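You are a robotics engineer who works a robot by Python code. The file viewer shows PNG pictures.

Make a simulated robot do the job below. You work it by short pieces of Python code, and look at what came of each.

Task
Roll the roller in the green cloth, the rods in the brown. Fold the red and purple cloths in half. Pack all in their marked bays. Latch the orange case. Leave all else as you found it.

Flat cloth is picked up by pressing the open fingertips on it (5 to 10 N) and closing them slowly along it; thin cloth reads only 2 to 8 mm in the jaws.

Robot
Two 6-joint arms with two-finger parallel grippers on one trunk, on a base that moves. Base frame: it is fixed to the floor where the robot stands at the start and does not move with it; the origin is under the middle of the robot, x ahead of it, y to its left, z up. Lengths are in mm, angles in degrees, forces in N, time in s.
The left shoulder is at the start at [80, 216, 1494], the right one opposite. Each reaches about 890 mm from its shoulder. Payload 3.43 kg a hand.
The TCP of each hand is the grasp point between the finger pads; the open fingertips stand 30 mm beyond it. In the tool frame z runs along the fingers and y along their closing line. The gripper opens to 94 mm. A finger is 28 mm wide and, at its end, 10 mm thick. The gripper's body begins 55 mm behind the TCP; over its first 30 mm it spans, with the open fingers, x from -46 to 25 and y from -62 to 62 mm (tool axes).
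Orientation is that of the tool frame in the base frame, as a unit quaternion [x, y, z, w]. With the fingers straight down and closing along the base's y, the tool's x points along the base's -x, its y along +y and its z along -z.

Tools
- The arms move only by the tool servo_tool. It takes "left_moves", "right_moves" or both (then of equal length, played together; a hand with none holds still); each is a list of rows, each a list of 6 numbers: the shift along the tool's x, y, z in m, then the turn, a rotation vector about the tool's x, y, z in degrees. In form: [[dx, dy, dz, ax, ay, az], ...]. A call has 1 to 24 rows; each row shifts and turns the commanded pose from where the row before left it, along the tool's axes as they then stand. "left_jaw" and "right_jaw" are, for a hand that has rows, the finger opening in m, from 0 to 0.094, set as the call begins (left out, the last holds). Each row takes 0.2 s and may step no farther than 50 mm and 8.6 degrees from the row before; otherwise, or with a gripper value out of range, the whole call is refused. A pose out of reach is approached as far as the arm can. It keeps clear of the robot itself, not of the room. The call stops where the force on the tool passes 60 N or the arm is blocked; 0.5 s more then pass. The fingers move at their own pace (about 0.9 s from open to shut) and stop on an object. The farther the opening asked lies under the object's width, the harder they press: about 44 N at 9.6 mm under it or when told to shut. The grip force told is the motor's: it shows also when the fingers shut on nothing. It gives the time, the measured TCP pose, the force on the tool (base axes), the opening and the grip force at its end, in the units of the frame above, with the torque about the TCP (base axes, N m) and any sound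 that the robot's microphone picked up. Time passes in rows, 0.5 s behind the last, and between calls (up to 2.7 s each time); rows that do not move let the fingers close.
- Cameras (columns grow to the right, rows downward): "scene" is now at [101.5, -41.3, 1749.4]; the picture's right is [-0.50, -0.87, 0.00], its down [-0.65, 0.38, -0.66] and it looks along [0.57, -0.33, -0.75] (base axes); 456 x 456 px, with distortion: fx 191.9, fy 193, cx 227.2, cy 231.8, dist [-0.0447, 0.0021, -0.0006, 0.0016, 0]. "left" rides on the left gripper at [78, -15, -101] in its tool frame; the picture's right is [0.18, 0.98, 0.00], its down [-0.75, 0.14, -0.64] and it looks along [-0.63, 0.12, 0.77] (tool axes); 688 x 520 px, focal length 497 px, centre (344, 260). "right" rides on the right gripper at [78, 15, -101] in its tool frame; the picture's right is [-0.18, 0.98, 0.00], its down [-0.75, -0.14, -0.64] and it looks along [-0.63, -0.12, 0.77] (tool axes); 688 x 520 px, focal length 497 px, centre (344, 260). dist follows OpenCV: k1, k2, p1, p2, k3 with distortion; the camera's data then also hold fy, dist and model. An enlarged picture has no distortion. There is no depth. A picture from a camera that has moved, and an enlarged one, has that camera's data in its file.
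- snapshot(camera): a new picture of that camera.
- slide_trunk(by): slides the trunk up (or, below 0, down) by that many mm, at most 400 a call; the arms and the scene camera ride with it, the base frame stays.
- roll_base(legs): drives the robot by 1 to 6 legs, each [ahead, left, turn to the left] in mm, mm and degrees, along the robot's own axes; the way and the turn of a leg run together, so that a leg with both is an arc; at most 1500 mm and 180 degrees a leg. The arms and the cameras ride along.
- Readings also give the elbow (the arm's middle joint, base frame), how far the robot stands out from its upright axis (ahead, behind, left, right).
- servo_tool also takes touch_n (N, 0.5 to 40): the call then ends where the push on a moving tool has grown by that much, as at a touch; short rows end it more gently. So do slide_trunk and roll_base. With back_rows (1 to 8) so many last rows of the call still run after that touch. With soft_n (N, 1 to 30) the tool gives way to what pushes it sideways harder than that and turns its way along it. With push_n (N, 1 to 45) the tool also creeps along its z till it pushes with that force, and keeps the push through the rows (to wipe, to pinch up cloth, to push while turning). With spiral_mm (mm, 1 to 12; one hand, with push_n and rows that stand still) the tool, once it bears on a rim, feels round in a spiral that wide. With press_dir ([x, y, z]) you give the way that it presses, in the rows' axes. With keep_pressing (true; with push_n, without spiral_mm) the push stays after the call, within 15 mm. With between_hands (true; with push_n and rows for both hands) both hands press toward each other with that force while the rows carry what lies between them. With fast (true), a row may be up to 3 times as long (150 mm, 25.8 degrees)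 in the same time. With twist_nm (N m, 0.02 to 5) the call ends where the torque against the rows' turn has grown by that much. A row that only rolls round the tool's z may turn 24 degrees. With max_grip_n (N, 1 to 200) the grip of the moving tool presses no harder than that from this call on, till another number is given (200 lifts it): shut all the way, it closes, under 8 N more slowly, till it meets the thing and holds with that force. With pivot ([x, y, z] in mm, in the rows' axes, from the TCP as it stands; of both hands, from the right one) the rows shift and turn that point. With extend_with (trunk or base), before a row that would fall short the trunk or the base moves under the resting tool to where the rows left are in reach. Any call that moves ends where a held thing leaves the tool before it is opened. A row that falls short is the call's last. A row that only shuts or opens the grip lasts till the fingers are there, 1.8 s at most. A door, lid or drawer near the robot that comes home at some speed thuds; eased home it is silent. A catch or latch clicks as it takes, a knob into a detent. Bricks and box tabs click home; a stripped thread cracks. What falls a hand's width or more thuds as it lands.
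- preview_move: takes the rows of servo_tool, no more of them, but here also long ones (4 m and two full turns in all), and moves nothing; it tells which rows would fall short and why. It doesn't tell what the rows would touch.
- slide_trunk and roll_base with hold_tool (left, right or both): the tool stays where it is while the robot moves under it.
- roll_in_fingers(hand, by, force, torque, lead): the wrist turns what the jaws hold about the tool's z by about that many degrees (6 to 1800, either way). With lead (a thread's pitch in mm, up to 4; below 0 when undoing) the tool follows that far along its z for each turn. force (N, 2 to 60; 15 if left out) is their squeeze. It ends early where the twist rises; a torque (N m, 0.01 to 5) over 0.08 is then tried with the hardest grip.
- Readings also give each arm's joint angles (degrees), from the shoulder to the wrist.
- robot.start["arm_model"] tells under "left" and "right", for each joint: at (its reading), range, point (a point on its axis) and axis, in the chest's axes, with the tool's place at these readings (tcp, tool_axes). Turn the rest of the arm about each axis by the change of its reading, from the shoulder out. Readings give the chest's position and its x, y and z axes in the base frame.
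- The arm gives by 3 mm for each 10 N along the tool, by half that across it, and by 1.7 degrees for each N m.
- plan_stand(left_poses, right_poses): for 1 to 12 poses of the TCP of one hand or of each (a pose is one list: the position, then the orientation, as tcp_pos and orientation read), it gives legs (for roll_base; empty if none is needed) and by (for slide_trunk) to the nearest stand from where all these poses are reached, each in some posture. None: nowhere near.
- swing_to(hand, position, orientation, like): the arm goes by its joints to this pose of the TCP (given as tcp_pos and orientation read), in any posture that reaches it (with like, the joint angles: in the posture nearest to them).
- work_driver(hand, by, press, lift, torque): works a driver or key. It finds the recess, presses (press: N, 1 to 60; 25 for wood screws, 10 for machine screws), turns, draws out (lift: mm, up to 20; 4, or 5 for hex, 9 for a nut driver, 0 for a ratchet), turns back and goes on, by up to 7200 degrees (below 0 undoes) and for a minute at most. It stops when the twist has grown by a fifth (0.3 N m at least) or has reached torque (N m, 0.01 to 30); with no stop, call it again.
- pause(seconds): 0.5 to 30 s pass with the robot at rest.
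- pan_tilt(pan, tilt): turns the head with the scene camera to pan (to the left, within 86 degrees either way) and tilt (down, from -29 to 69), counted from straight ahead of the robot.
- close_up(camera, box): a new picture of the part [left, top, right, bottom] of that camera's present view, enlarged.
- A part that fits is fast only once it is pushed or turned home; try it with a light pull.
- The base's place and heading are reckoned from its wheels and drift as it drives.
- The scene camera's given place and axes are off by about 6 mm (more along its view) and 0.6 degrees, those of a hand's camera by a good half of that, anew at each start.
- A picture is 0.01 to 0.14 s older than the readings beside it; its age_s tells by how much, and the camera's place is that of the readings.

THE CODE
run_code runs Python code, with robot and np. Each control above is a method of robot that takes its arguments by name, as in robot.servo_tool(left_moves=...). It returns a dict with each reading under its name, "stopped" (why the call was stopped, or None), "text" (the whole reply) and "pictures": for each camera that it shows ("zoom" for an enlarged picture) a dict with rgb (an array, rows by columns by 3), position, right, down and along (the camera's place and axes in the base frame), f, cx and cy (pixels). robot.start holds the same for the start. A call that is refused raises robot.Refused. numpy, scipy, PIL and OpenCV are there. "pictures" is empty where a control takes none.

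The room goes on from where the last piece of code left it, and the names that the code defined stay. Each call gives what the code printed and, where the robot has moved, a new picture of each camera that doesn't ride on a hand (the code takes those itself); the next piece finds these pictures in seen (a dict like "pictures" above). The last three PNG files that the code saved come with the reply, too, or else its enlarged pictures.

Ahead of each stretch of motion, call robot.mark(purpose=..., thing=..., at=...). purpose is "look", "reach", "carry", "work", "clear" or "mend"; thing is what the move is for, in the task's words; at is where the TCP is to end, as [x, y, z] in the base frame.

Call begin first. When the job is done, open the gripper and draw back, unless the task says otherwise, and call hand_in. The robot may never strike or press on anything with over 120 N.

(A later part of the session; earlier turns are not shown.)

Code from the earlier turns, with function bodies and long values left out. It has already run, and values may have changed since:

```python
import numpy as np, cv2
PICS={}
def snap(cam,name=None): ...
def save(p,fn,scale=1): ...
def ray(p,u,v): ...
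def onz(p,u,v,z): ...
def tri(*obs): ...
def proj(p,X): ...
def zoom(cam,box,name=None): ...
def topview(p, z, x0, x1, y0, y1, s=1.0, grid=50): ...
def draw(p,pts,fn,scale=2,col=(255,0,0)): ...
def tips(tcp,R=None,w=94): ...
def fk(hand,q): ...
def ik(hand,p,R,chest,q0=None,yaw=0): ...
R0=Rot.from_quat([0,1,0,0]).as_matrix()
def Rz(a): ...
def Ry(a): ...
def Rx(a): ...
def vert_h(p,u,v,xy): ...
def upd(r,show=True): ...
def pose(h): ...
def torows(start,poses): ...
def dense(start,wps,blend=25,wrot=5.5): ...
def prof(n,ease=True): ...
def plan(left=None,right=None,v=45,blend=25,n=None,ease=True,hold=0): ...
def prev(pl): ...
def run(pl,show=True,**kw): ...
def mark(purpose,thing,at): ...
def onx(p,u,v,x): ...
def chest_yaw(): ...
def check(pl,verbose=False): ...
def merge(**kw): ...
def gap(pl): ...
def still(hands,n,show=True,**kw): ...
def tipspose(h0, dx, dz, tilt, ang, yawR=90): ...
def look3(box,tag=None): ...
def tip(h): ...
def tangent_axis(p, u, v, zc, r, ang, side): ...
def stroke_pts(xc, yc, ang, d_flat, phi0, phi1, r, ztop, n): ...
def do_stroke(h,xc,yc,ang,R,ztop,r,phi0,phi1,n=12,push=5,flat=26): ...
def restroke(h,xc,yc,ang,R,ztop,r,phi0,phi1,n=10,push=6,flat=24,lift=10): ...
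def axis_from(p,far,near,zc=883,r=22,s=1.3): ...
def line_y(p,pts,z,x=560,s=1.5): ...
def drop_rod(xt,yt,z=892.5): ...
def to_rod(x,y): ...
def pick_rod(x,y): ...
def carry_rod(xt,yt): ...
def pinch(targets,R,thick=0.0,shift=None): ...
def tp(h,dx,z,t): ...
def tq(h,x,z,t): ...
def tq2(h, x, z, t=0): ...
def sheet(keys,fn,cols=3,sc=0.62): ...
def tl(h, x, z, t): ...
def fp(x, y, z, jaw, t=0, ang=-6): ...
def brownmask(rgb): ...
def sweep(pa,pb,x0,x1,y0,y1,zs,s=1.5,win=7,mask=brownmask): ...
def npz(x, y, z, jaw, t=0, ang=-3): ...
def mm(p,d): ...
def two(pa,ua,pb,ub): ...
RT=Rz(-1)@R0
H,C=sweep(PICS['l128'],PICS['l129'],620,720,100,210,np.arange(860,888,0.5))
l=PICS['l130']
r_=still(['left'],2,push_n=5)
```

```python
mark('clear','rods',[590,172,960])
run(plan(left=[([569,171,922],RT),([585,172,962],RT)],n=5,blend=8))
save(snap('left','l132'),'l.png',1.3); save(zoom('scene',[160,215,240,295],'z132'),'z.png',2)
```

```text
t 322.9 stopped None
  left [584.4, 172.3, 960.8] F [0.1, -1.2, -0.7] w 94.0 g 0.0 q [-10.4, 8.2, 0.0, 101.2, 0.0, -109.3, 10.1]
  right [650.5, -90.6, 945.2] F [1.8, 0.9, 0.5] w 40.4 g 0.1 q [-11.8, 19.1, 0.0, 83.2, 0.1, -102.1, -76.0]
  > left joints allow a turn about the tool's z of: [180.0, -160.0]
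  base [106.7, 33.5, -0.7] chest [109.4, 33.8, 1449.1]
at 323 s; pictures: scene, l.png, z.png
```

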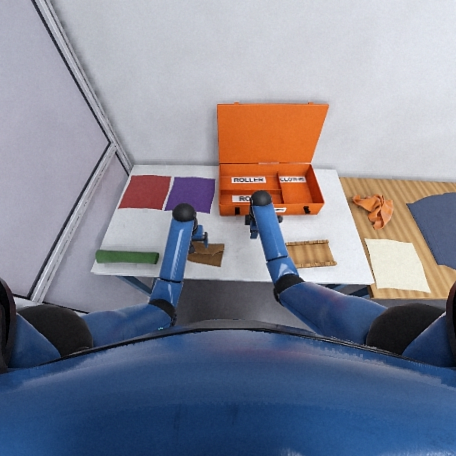

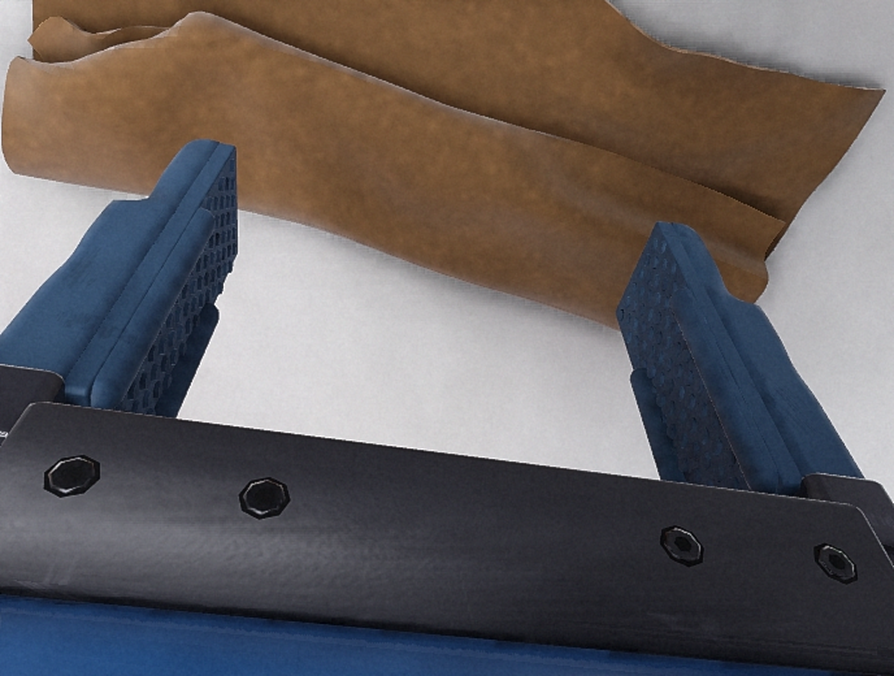

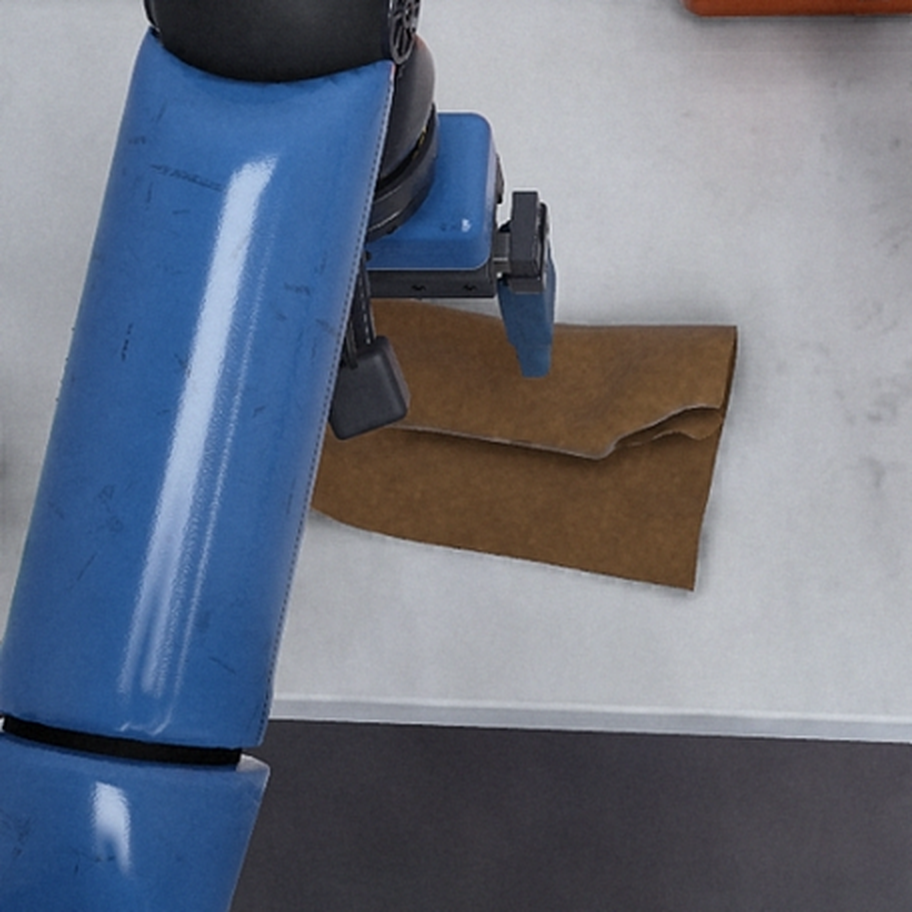

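```python
save(zoom('left',[0,0,190,144]),'l.png',1.3); save(zoom('scene',[202,240,228,268],'z132b'),'z.png',2)
l=PICS['l132']
save(topview(l,870,490,680,30,330,3,20),'t.png')
```

```text
at 323 s; pictures: l.png, z.png, t.png
```

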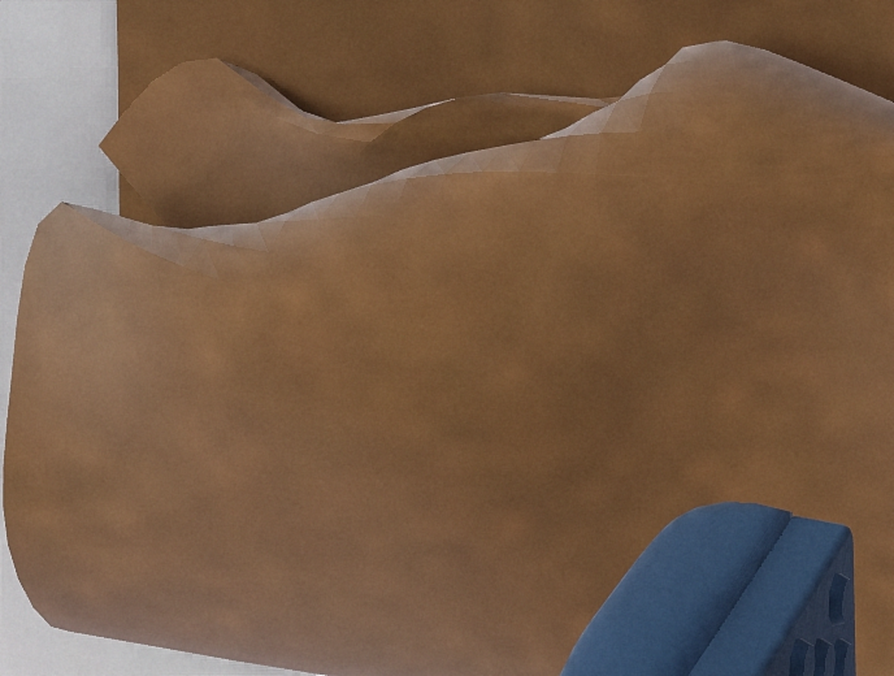

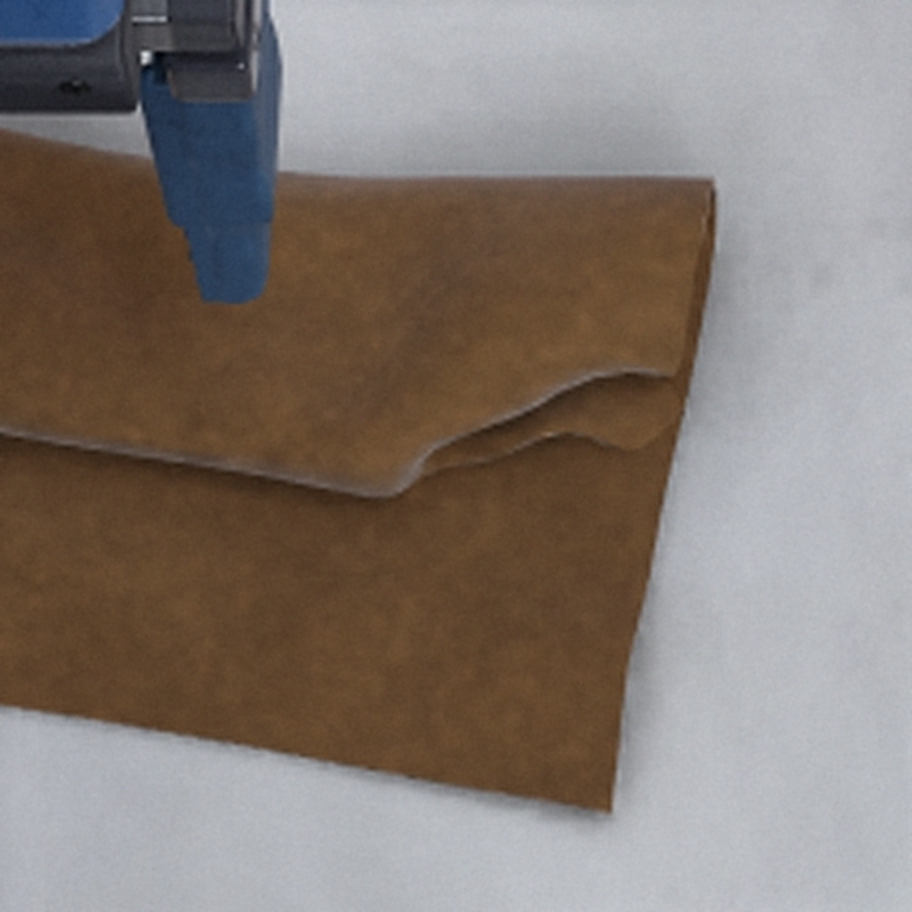

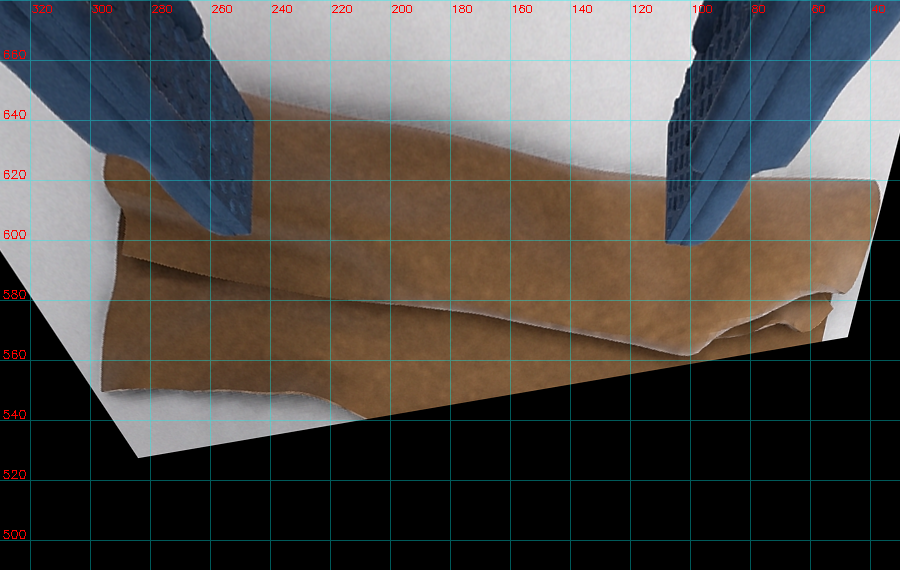

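```python
RT=Rz(-9)@R0
mark('reach','rods',[616,174,905])
run(plan(left=[([618,174,932],RT)],n=4),show=False)
l2=snap('left','l133'); save(l2,'l.png',1.3)
H,C=sweep(PICS['l132'],l2,550,670,50,300,np.arange(858,890,0.5),win=6)
img=cv2.applyColorMap(np.clip((H-858)*9,0,255).astype(np.uint8),cv2.COLORMAP_TURBO)[...,::-1].copy(); img[C<0.45]=0
img=cv2.resize(img,None,fx=2.4,fy=2.4,interpolation=cv2.INTER_NEAREST)
for x in range(560,670,20): cv2.putText(img,str(x),(2,int((670-x)*3.6)),0,0.4,(255,255,255),1)
for y in range(60,300,20): cv2.putText(img,str(y),(int((300-y)*3.6),12),0,0.4,(255,255,255),1)
save(img,'h.png')
for y in range(70,290,20):
    j=int((300-y)*1.5)
    print(y,' '.join(('%2.0f'%(H[int((670-x)*1.5),j]-860) if C[int((670-x)*1.5),j]>0.45 else ' -') for x in range(565,656,5)))
print('   ',' '.join('%2d'%(x%100) for x in range(565,656,5)))
```

```text
70  -  -  -  - 16 20 22 22 28 22 16 10 -2  -  -  -  -  -  -
90  -  - 21 16 18 17 18 18 28  -  -  -  -  -  -  -  -  -  -
110  -  - 17 14 13 13 10  8  8  6 -2  -  -  -  -  -  -  -  -
130  -  - 16 14 13 10 10 10 13 10 14 12  5  -  -  -  -  -  -
150  -  - 12 14 14 14 12 10 10  6  6  7  3  1  -  -  -  -  -
170  -  -  -  2  2 16 11 12 11 12  8 10  7  4  4  -  -  -  -
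190  -  -  -  1  2 18 14 14 17 14 14  8 10  7  4  4  -  -  -
210  -  -  6  1  1  0 13 13 12  - 16 11  6  4  8  8  2  -  -
230  -  -  3  1  2  2  4  8 10 10  8  8  - 18 14  9  3  -  -
250  -  -  2 -0  0  0  0  2  6  3  3 -2  -  -  -  -  -  -  -
270  -  -  2  2  0  0  0  2 14 14  -  -  -  -  -  -  -  -  -
    65 70 75 80 85 90 95  0  5 10 15 20 25 30 35 40 45 50 55
at 324 s; pictures: scene, l.png, h.png
```

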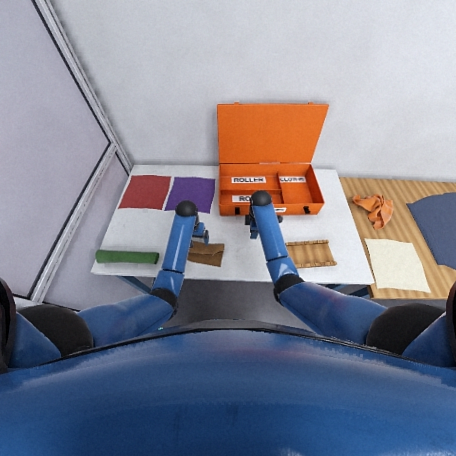

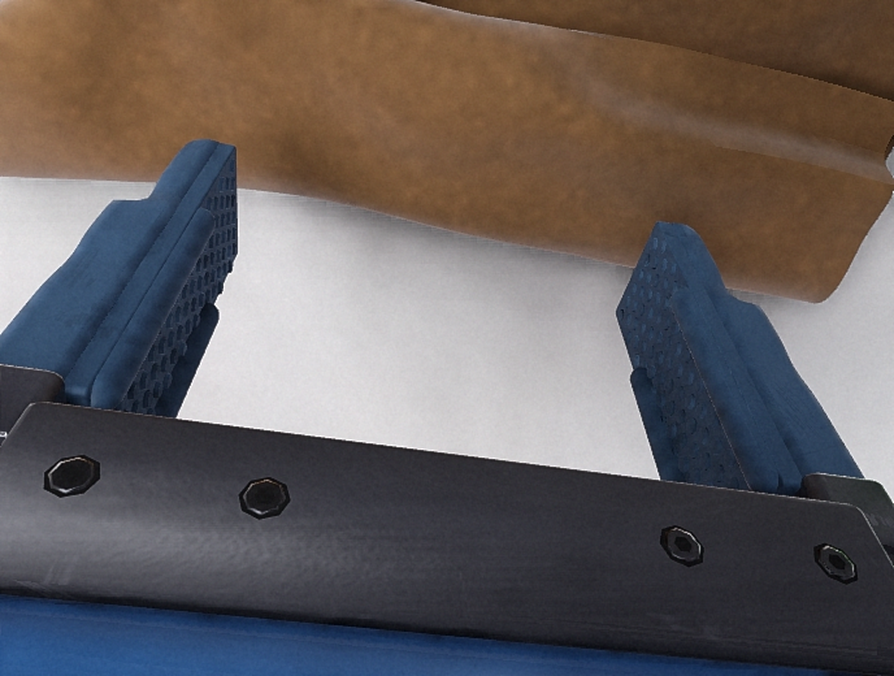

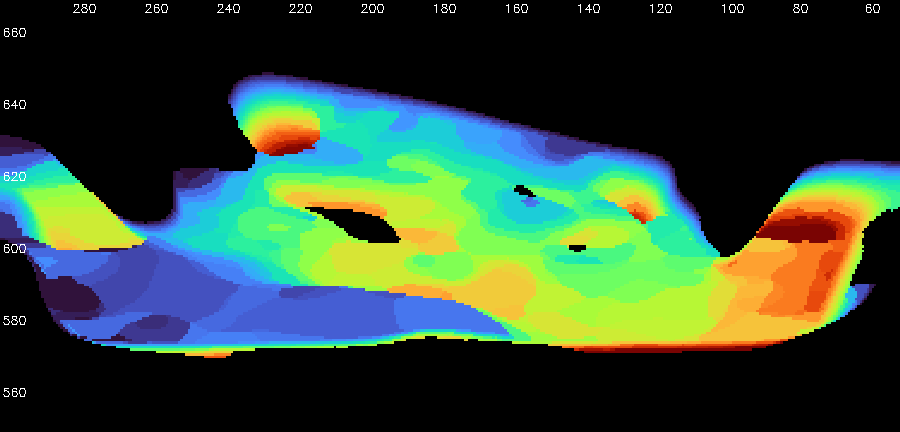

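```python
RT=Rz(-10)@R0; e10=Rz(-10)[:,0]
c=np.array([612,174,905.]); mark('work','rods',c-e10*62)
run(plan(left=[(c+[0,0,8],RT),(c,RT)],n=4,blend=3),show=False)
r_=still(['left'],2,push_n=5)
if r_['left_tcp_pos'][2]>903.3:
    run(plan(left=[(pose('left')[0]-e10*60,RT)],n=15),push_n=5)
save(snap('left','l134'),'l.png',1.3); save(zoom('scene',[160,215,240,295],'z134'),'z.png',2)
```

```text
t 326.1 stopped None
  left [611.7, 174.3, 905.2] F [-0.6, -0.6, 4.2] w 94.0 g 0.1 q [-9.4, 11.2, 0.0, 87.1, 0.0, -98.2, 0.4]
  right [650.1, -90.6, 945.4] F [1.7, 1.0, 0.6] w 40.4 g 0.1 q [-11.8, 19.1, 0.0, 83.2, 0.1, -102.1, -76.0]
  > left joints allow a turn about the tool's z of: [170.0, -170.0]
  base [106.7, 33.5, -0.7] chest [108.9, 33.7, 1449.1]
t 329.6 stopped None
  left [552.2, 184.8, 900.2] F [2.3, 0.0, 0.0] w 94.0 g 0.0 q [-9.4, 1.5, 0.0, 98.3, 0.0, -99.5, -0.1]
  right [650.3, -90.6, 945.4] F [1.6, 1.0, 0.5] w 40.4 g 0.0 q [-11.8, 19.1, 0.0, 83.2, 0.1, -102.2, -76.0]
  > left joints allow a turn about the tool's z of: [170.0, -170.0]
  base [106.7, 33.5, -0.7] chest [109.1, 33.7, 1449.1]
at 330 s; pictures: scene, l.png, z.png
```

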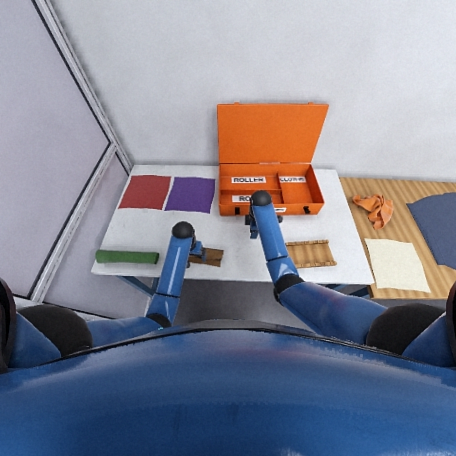

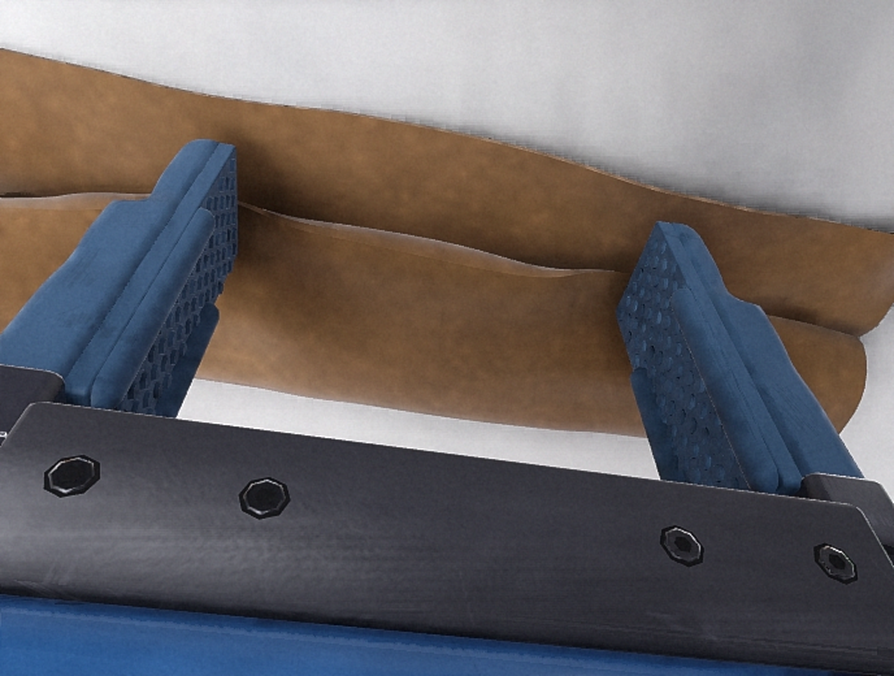

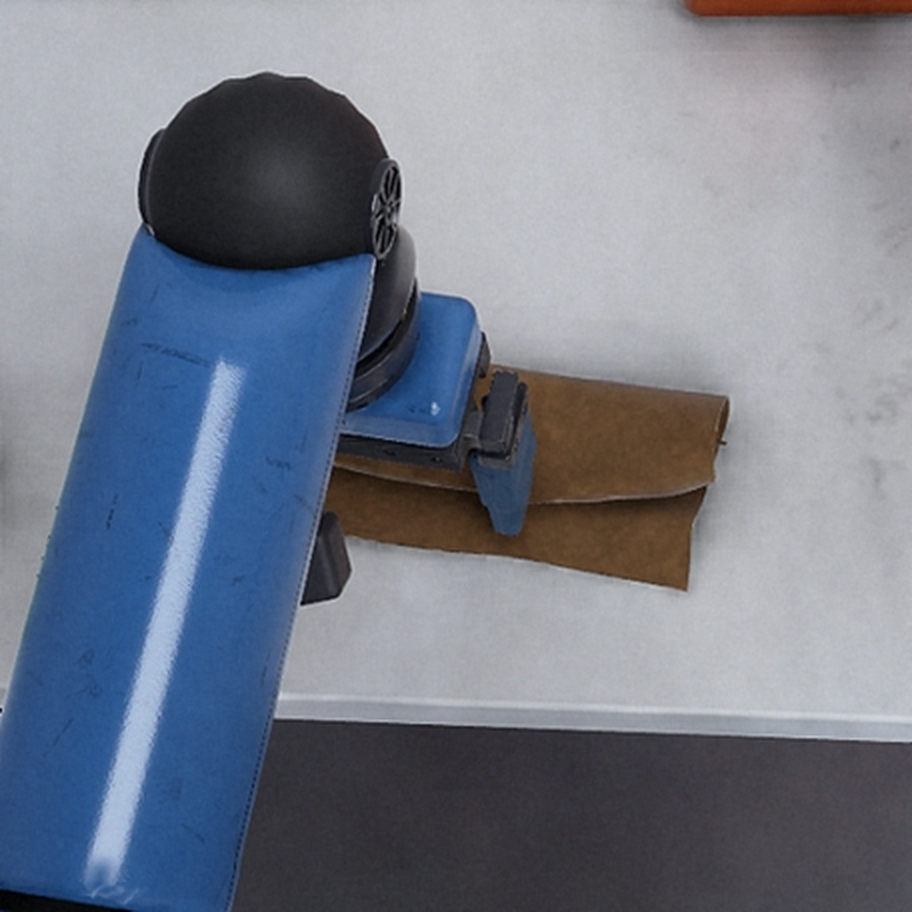

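```python
mark('reach','rods',[590,178,905])
p0=pose('left')[0]
run(plan(left=[(p0+[0,0,26],RT),([590,178,932],RT)],n=5,blend=8),show=False)
l2=snap('left','l135'); save(l2,'l.png',1.3); save(zoom('scene',[160,215,240,295],'z135'),'z.png',2)
save(topview(l2,872,500,660,30,330,3,20),'t.png')
H,C=sweep(PICS['l134'],l2,530,650,50,300,np.arange(858,890,0.5),win=6)
for y in range(90,280,15):
    j=int((300-y)*1.5)
    print('%3d'%y,' '.join(('%2.0f'%(H[int((650-x)*1.5),j]-860) if C[int((650-x)*1.5),j]>0.45 else ' -') for x in range(545,626,5)))
print('   ',' '.join('%2d'%(x%100) for x in range(545,626,5)))
```

```text
90  -  -  -  -  -  -  -  -  -  -  -  -  -  -  -  -  -
105  -  -  -  -  -  -  -  -  -  -  -  -  -  -  -  -  -
120  -  -  -  -  -  -  -  -  -  -  -  -  2  -  -  -  -
135  -  -  -  -  -  -  -  -  -  -  -  -  3  1  -  -  -
150  -  -  -  -  -  -  -  -  -  -  -  -  -  - -2  -  -
165  -  -  -  -  -  -  -  -  -  -  -  -  -  -  -  -  -
180  -  -  - 17  -  -  -  -  -  -  -  -  -  -  -  -  -
195  -  -  -  -  -  -  -  -  -  -  -  -  -  -  -  -  -
210  - -1 -2  -  -  -  -  -  -  -  -  -  -  -  -  -  -
225  -  - -0  -  -  -  -  -  - 15  6  -  -  -  -  -  -
240  -  -  0  -  -  -  -  -  -  -  -  -  -  -  -  -  -
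255  -  2  -  -  -  -  -  -  -  -  -  -  -  -  -  -  -
270  -  -  1  1  0  -  -  -  -  -  -  -  -  -  -  -  -
    45 50 55 60 65 70 75 80 85 90 95  0  5 10 15 20 25
at 333 s; pictures: scene, l.png, z.png, t.png
```

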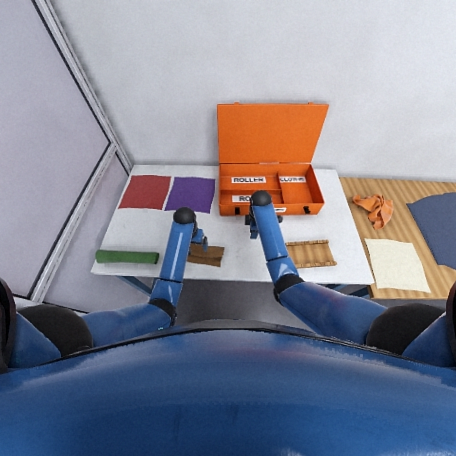

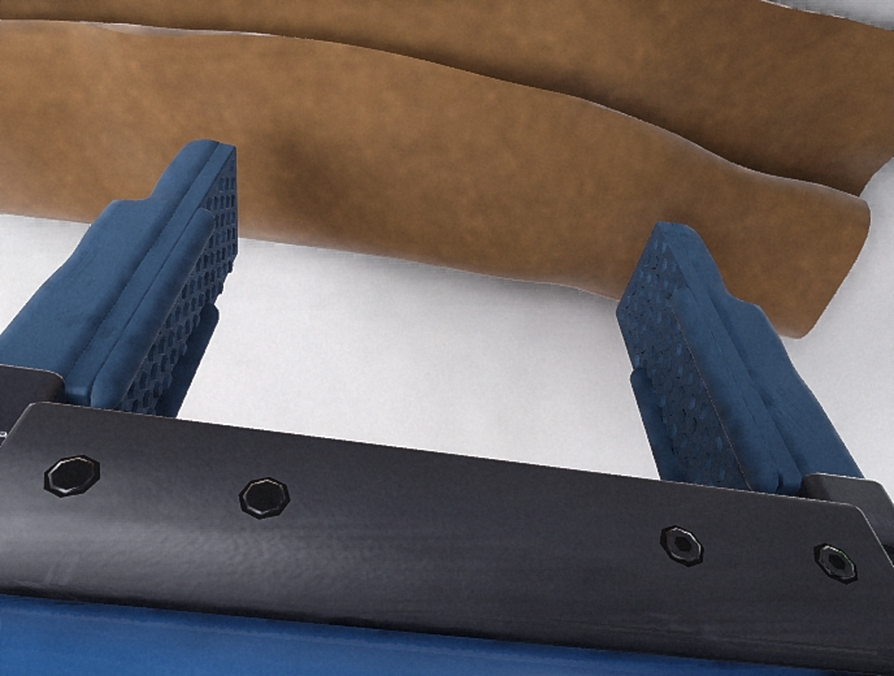

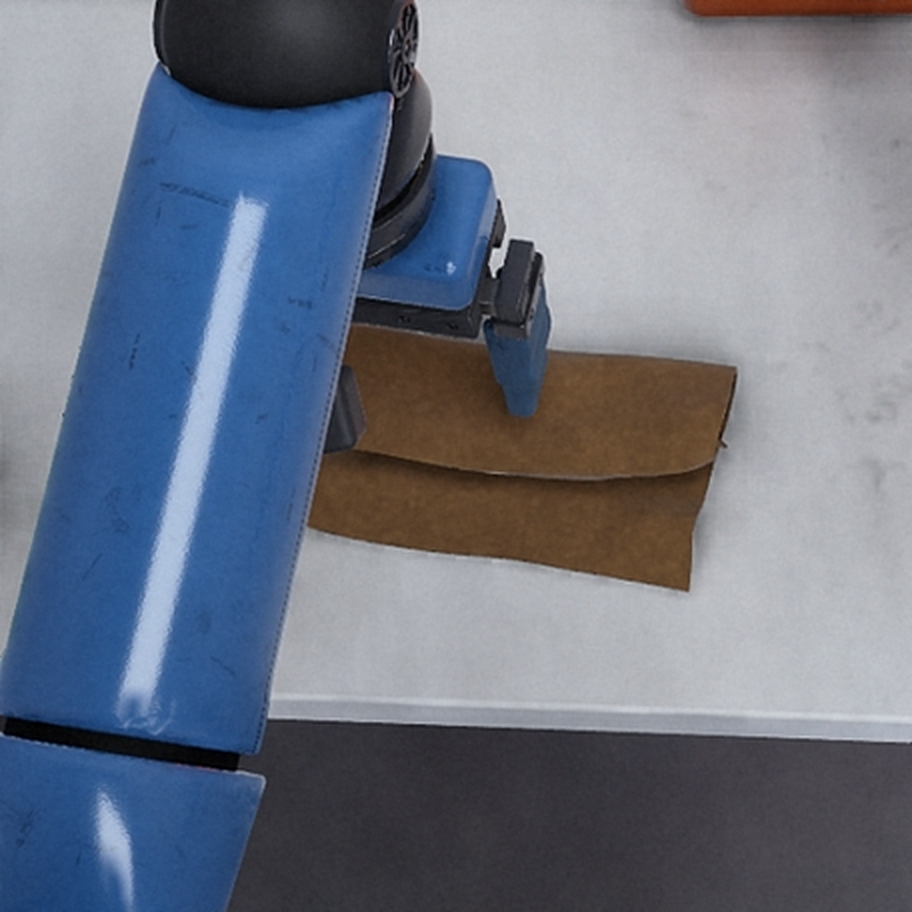

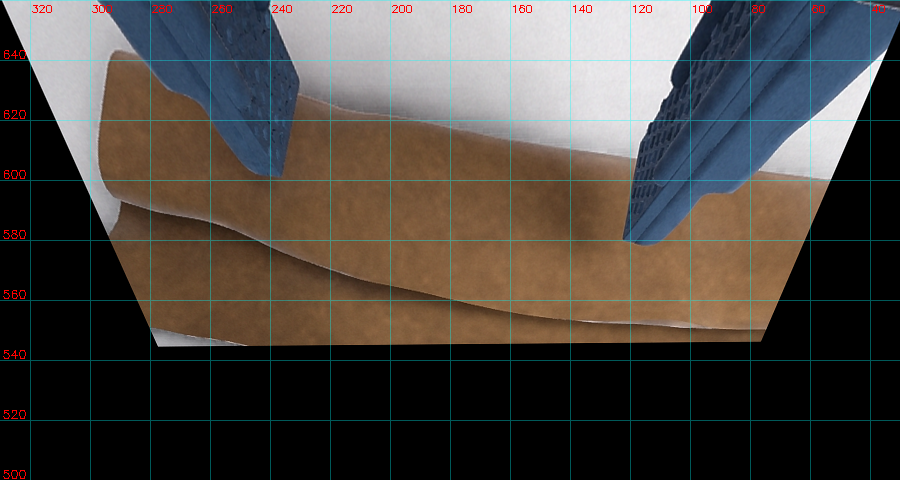

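```python
c=np.array([613,177,905.]); mark('work','rods',c-e10*72)
run(plan(left=[(c+[0,0,14],RT),(c,RT)],n=5,blend=6),show=False)
r_=still(['left'],2,push_n=5)
if r_['left_tcp_pos'][2]>903.3:
    r_=run(plan(left=[(pose('left')[0]-e10*44,RT)],n=10),push_n=5)
save(snap('left','l136'),'l.png',1.3); save(zoom('scene',[160,215,240,295],'z136'),'z.png',2)
```

```text
t 335.0 stopped None
  left [613.6, 177.2, 904.9] F [0.4, -0.8, 5.1] w 94.0 g 0.0 q [-8.9, 11.4, 0.0, 86.8, 0.0, -97.9, -0.5]
  right [650.1, -90.7, 945.4] F [1.8, 0.8, 0.3] w 40.4 g 0.1 q [-11.8, 19.1, 0.0, 83.1, 0.1, -102.1, -76.0]
  > left joints allow a turn about the tool's z of: [170.0, -170.0]
  base [106.7, 33.5, -0.7] chest [108.7, 33.7, 1449.2]
t 337.8 stopped None
  left [570.5, 184.4, 905.7] F [0.5, -0.7, 4.8] w 94.0 g 0.1 q [-9.1, 4.5, 0.0, 95.7, -0.2, -100.0, -0.5]
  right [649.7, -90.6, 945.6] F [1.7, 0.8, 0.2] w 40.4 g 0.1 q [-11.8, 19.1, 0.0, 83.2, 0.1, -102.1, -76.0]
  > left joints allow a turn about the tool's z of: [170.0, -170.0]
  base [106.6, 33.5, -0.7] chest [108.2, 33.6, 1449.1]
at 338 s; pictures: scene, l.png, z.png
```

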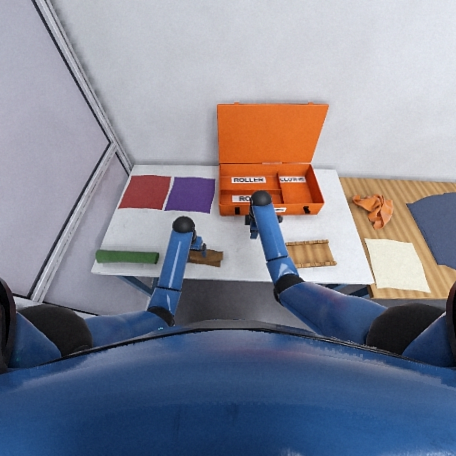

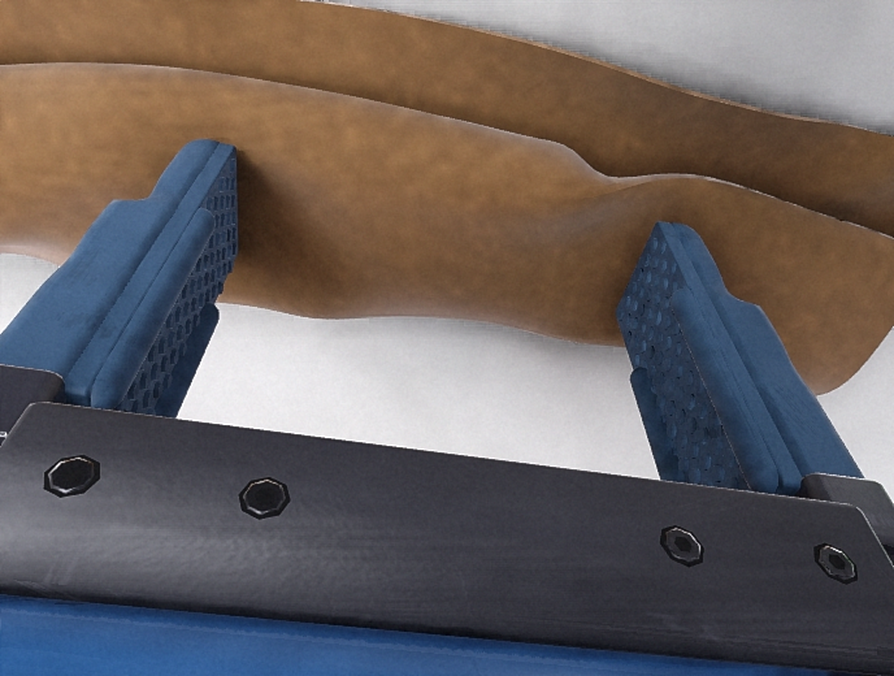

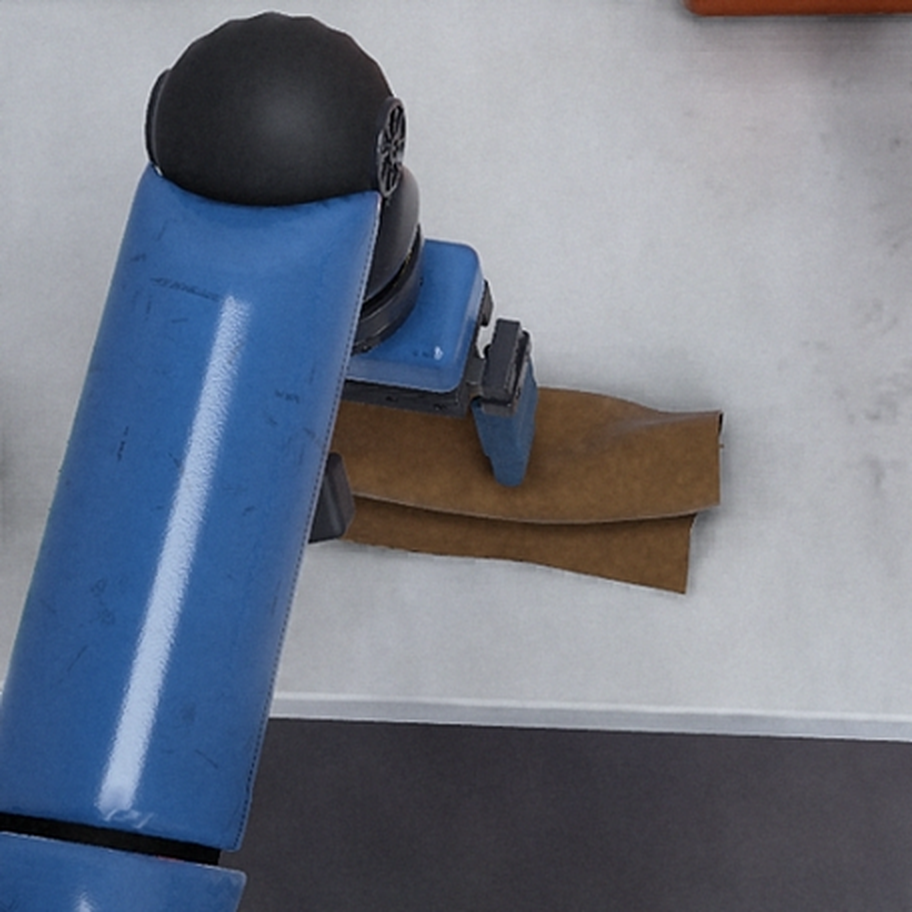

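```python
l=PICS['l136']; print(mm(l,dict(near=(420,112,870),far=(420,317,868),tail=(420,18,862))))
run(plan(left=[(pose('left')[0]-e10*28,RT)],n=7,hold=1),push_n=5)
save(snap('left','l137'),'l.png',1.3); save(zoom('scene',[160,220,240,300],'z137'),'z.png',2)
```

```text
{'near': [542.8, 178.3, 870.0], 'far': [599.8, 177.2, 868.0], 'tail': [526.3, 178.4, 862.0]}
t 339.7 stopped None
  left [542.6, 189.2, 904.8] F [1.6, 1.6, 6.1] w 94.0 g 0.1 q [-9.0, 0.1, 0.0, 100.7, 0.0, -100.8, -0.5]
  right [650.1, -90.7, 945.5] F [1.8, 0.9, 0.2] w 40.4 g 0.0 q [-11.8, 19.1, 0.0, 83.2, 0.1, -102.1, -76.0]
  > left joints allow a turn about the tool's z of: [170.0, -170.0]
  base [106.7, 33.5, -0.7] chest [108.9, 33.6, 1449.1]
at 340 s; pictures: scene, l.png, z.png
```

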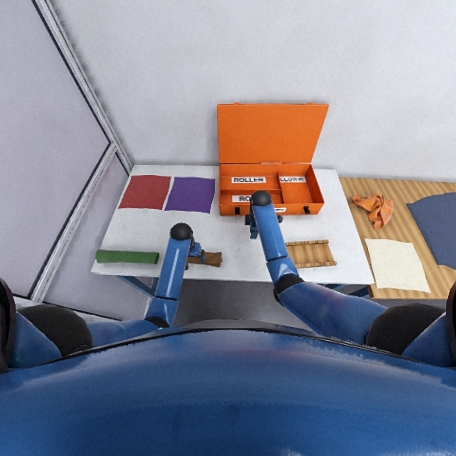

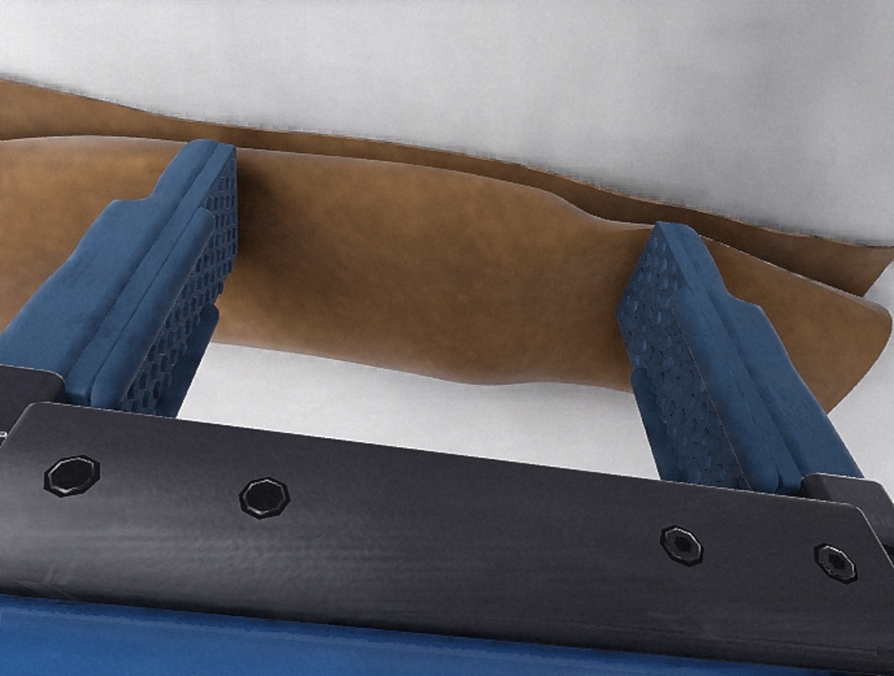

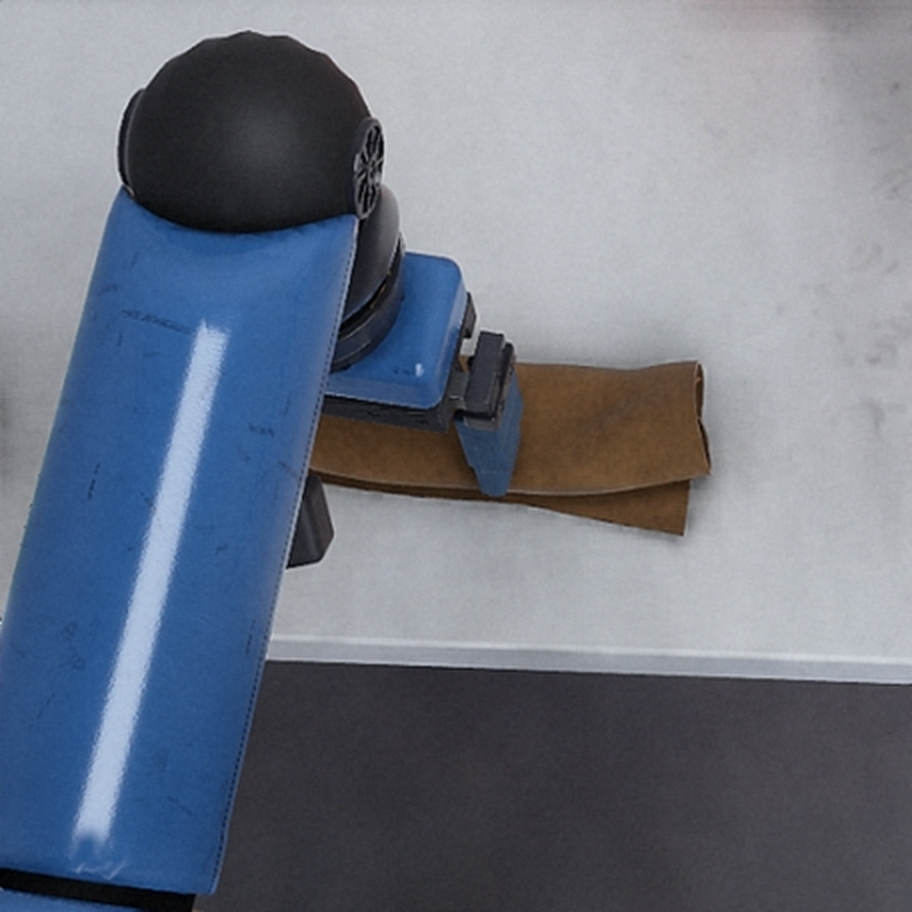

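```python
p0=pose('left')[0]
mark('work','rods',[520,193,905])
run(plan(left=[(p0+[0,0,16],RT),(p0+e10*42+[0,0,16],RT)],n=4,blend=6),show=False)
l2=snap('left','l138')
def farfold(p,y,z=868,x0=540,x1=650):
    T=topview(p,z,x0,x1,y-8,y+8,2,0); m=brownmask(T).mean(1)>0.5
    return x1-np.argmax(m)/2
xf=farfold(l2,182); print('far fold',xf)
save(l2,'l0.png',1.0)
if 575<xf<612:
    c=np.array([xf-6,183-(xf-586)*0.17,905.])
    run(plan(left=[(c+[0,0,9],RT),(c,RT)],n=3,blend=3),show=False)
    r_=still(['left'],2,push_n=5)
    if r_['left_tcp_pos'][2]>903.3:
        r_=run(plan(left=[(pose('left')[0]-e10*68,RT)],n=16,hold=1),push_n=5)
save(snap('left','l139'),'l.png',1.3); save(zoom('scene',[160,220,240,300],'z139'),'z.png',2)
```

```text
far fold 592.0
t 342.8 stopped None
  left [586.1, 182.5, 905.7] F [1.1, -0.4, 3.8] w 94.0 g 0.0 q [-8.9, 7.1, 0.0, 92.4, -0.1, -99.8, -0.1]
  right [650.0, -90.8, 945.4] F [1.1, 0.6, 0.3] w 40.4 g 0.1 q [-11.8, 19.1, 0.0, 83.2, 0.1, -102.1, -76.0]
  > left joints allow a turn about the tool's z of: [170.0, -170.0]
  base [106.7, 33.5, -0.7] chest [108.8, 33.5, 1449.1]
t 346.4 stopped None
  left [519.4, 193.4, 906.3] F [1.3, -0.8, 4.4] w 94.0 g 0.1 q [-8.8, -3.7, 0.0, 105.0, 0.1, -101.1, -0.7]
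  right [649.9, -90.9, 945.5] F [1.1, 0.6, 0.4] w 40.4 g 0.0 q [-11.8, 19.1, 0.0, 83.2, 0.1, -102.1, -76.0]
  > left joints allow a turn about the tool's z of: [170.0, -170.0]
  base [106.7, 33.5, -0.7] chest [108.6, 33.3, 1449.1]
at 346 s; pictures: scene, l0.png, l.png, z.png
```

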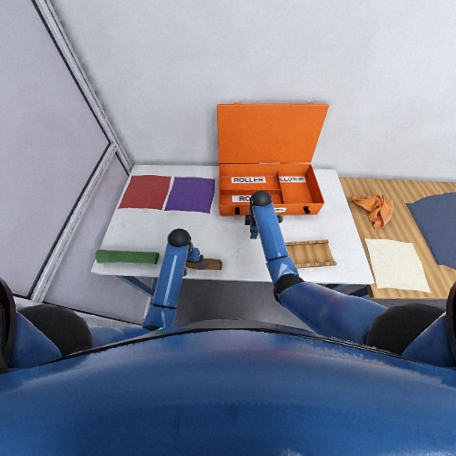

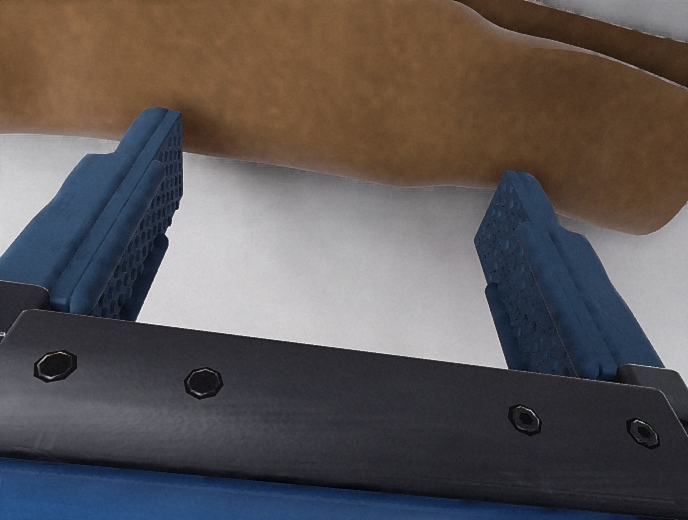

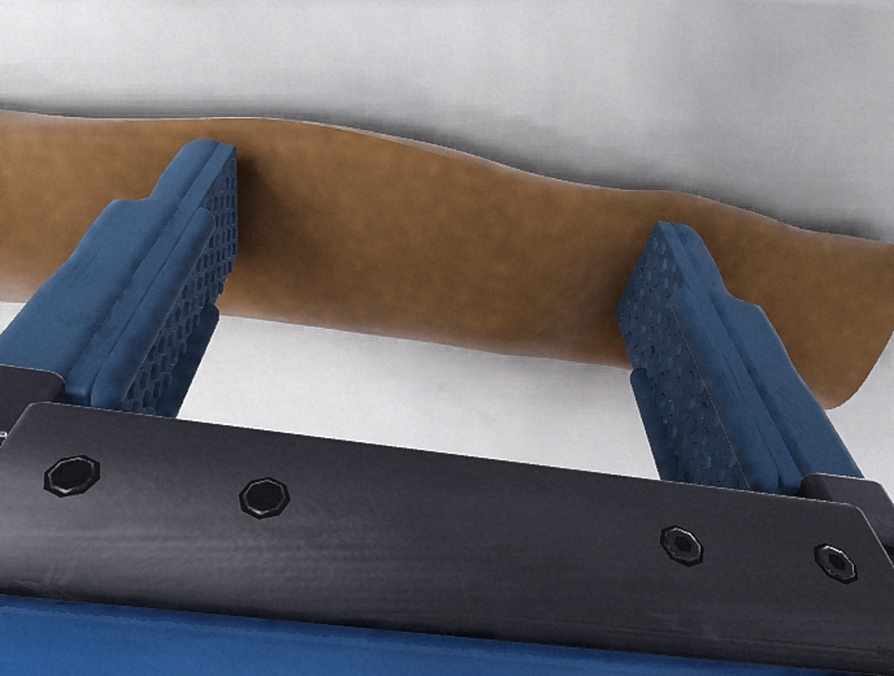

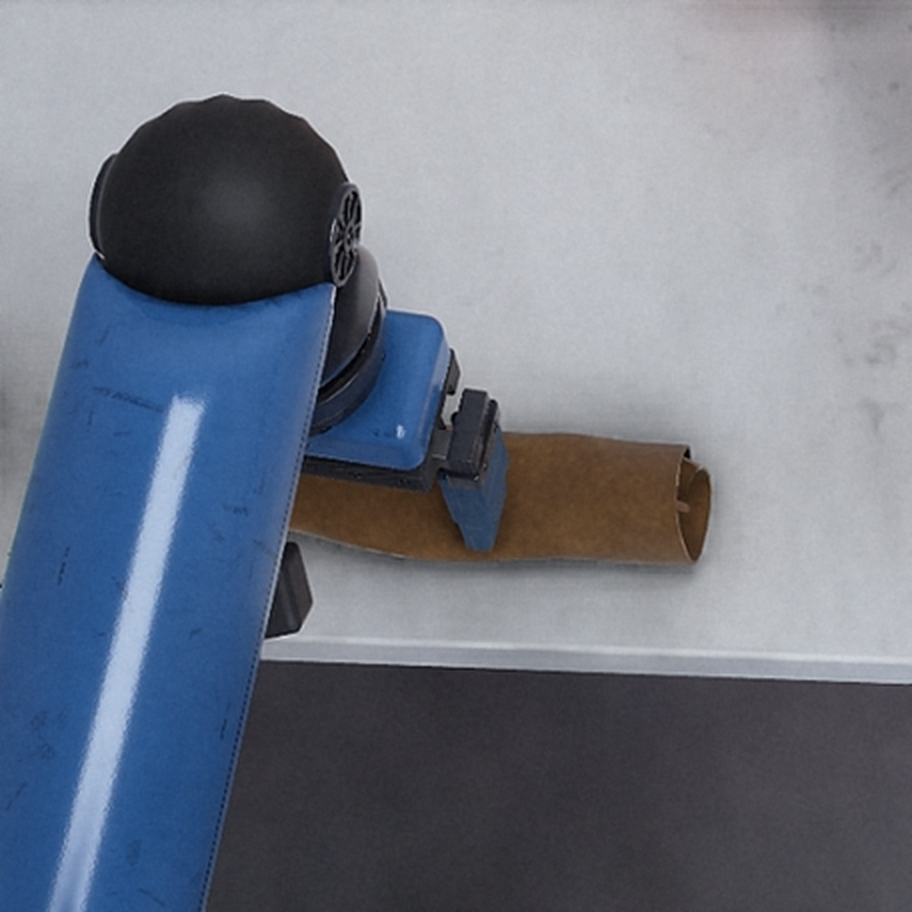

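```python
R75=Rz(75)@R0
def leanR(yaw,t): return Rz(yaw-90)@Ry(-t)@Rz(90)@R0
p0=pose('left')[0]
pl_=plan(left=[(p0+[0,0,14],RT),(p0+[10,0,42],RT),([590,194,972],Rz(35)@R0),([640,196,985],leanR(75,8))],n=14,blend=12)['left']
pr_=plan(right=[([596,30,985],leanR(75,8))],n=8)['right']
pl=merge(left=(pl_,0),right=(pr_,6)); check(pl); print(gap(pl))
mark('clear','rods',[640,196,985])
run({h:ps[:4] for h,ps in pl.items()},show=False)
run({h:ps[4:] for h,ps in pl.items()},left_jaw=0.042,right_jaw=0.042)
save(zoom('scene',[155,235,235,285],'z140'),'z.png',2); save(zoom('scene',[112,165,222,222],'z140c'),'z2.png',2)
```

```text
left rows 14 ik worst 0.0 elbow min z 1086 end q [  -5.   13.    0.   99.    1. -104.   81.]
right rows 14 ik worst 0.0 elbow min z 1110 end q [ -31.   15.    0.   96.   -6. -105.  -47.]
90
t 350.2 stopped None
  left [639.9, 196.5, 984.6] F [1.1, 1.3, -0.4] w 42.1 g 0.0 q [-5.4, 12.4, 0.0, 99.6, 1.5, -103.7, 81.8]
  right [595.9, 30.0, 985.2] F [0.3, -0.6, 1.4] w 40.4 g 0.1 q [-30.5, 15.3, 0.0, 95.7, -5.8, -105.5, -46.8]
  > left joints allow a turn about the tool's z of: [250.0, -90.0]
  > right joints allow a turn about the tool's z of: [210.0, -120.0]
  base [106.7, 33.5, -0.7] chest [109.3, 34.0, 1449.1]
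at 350 s; pictures: scene, z.png, z2.png
```

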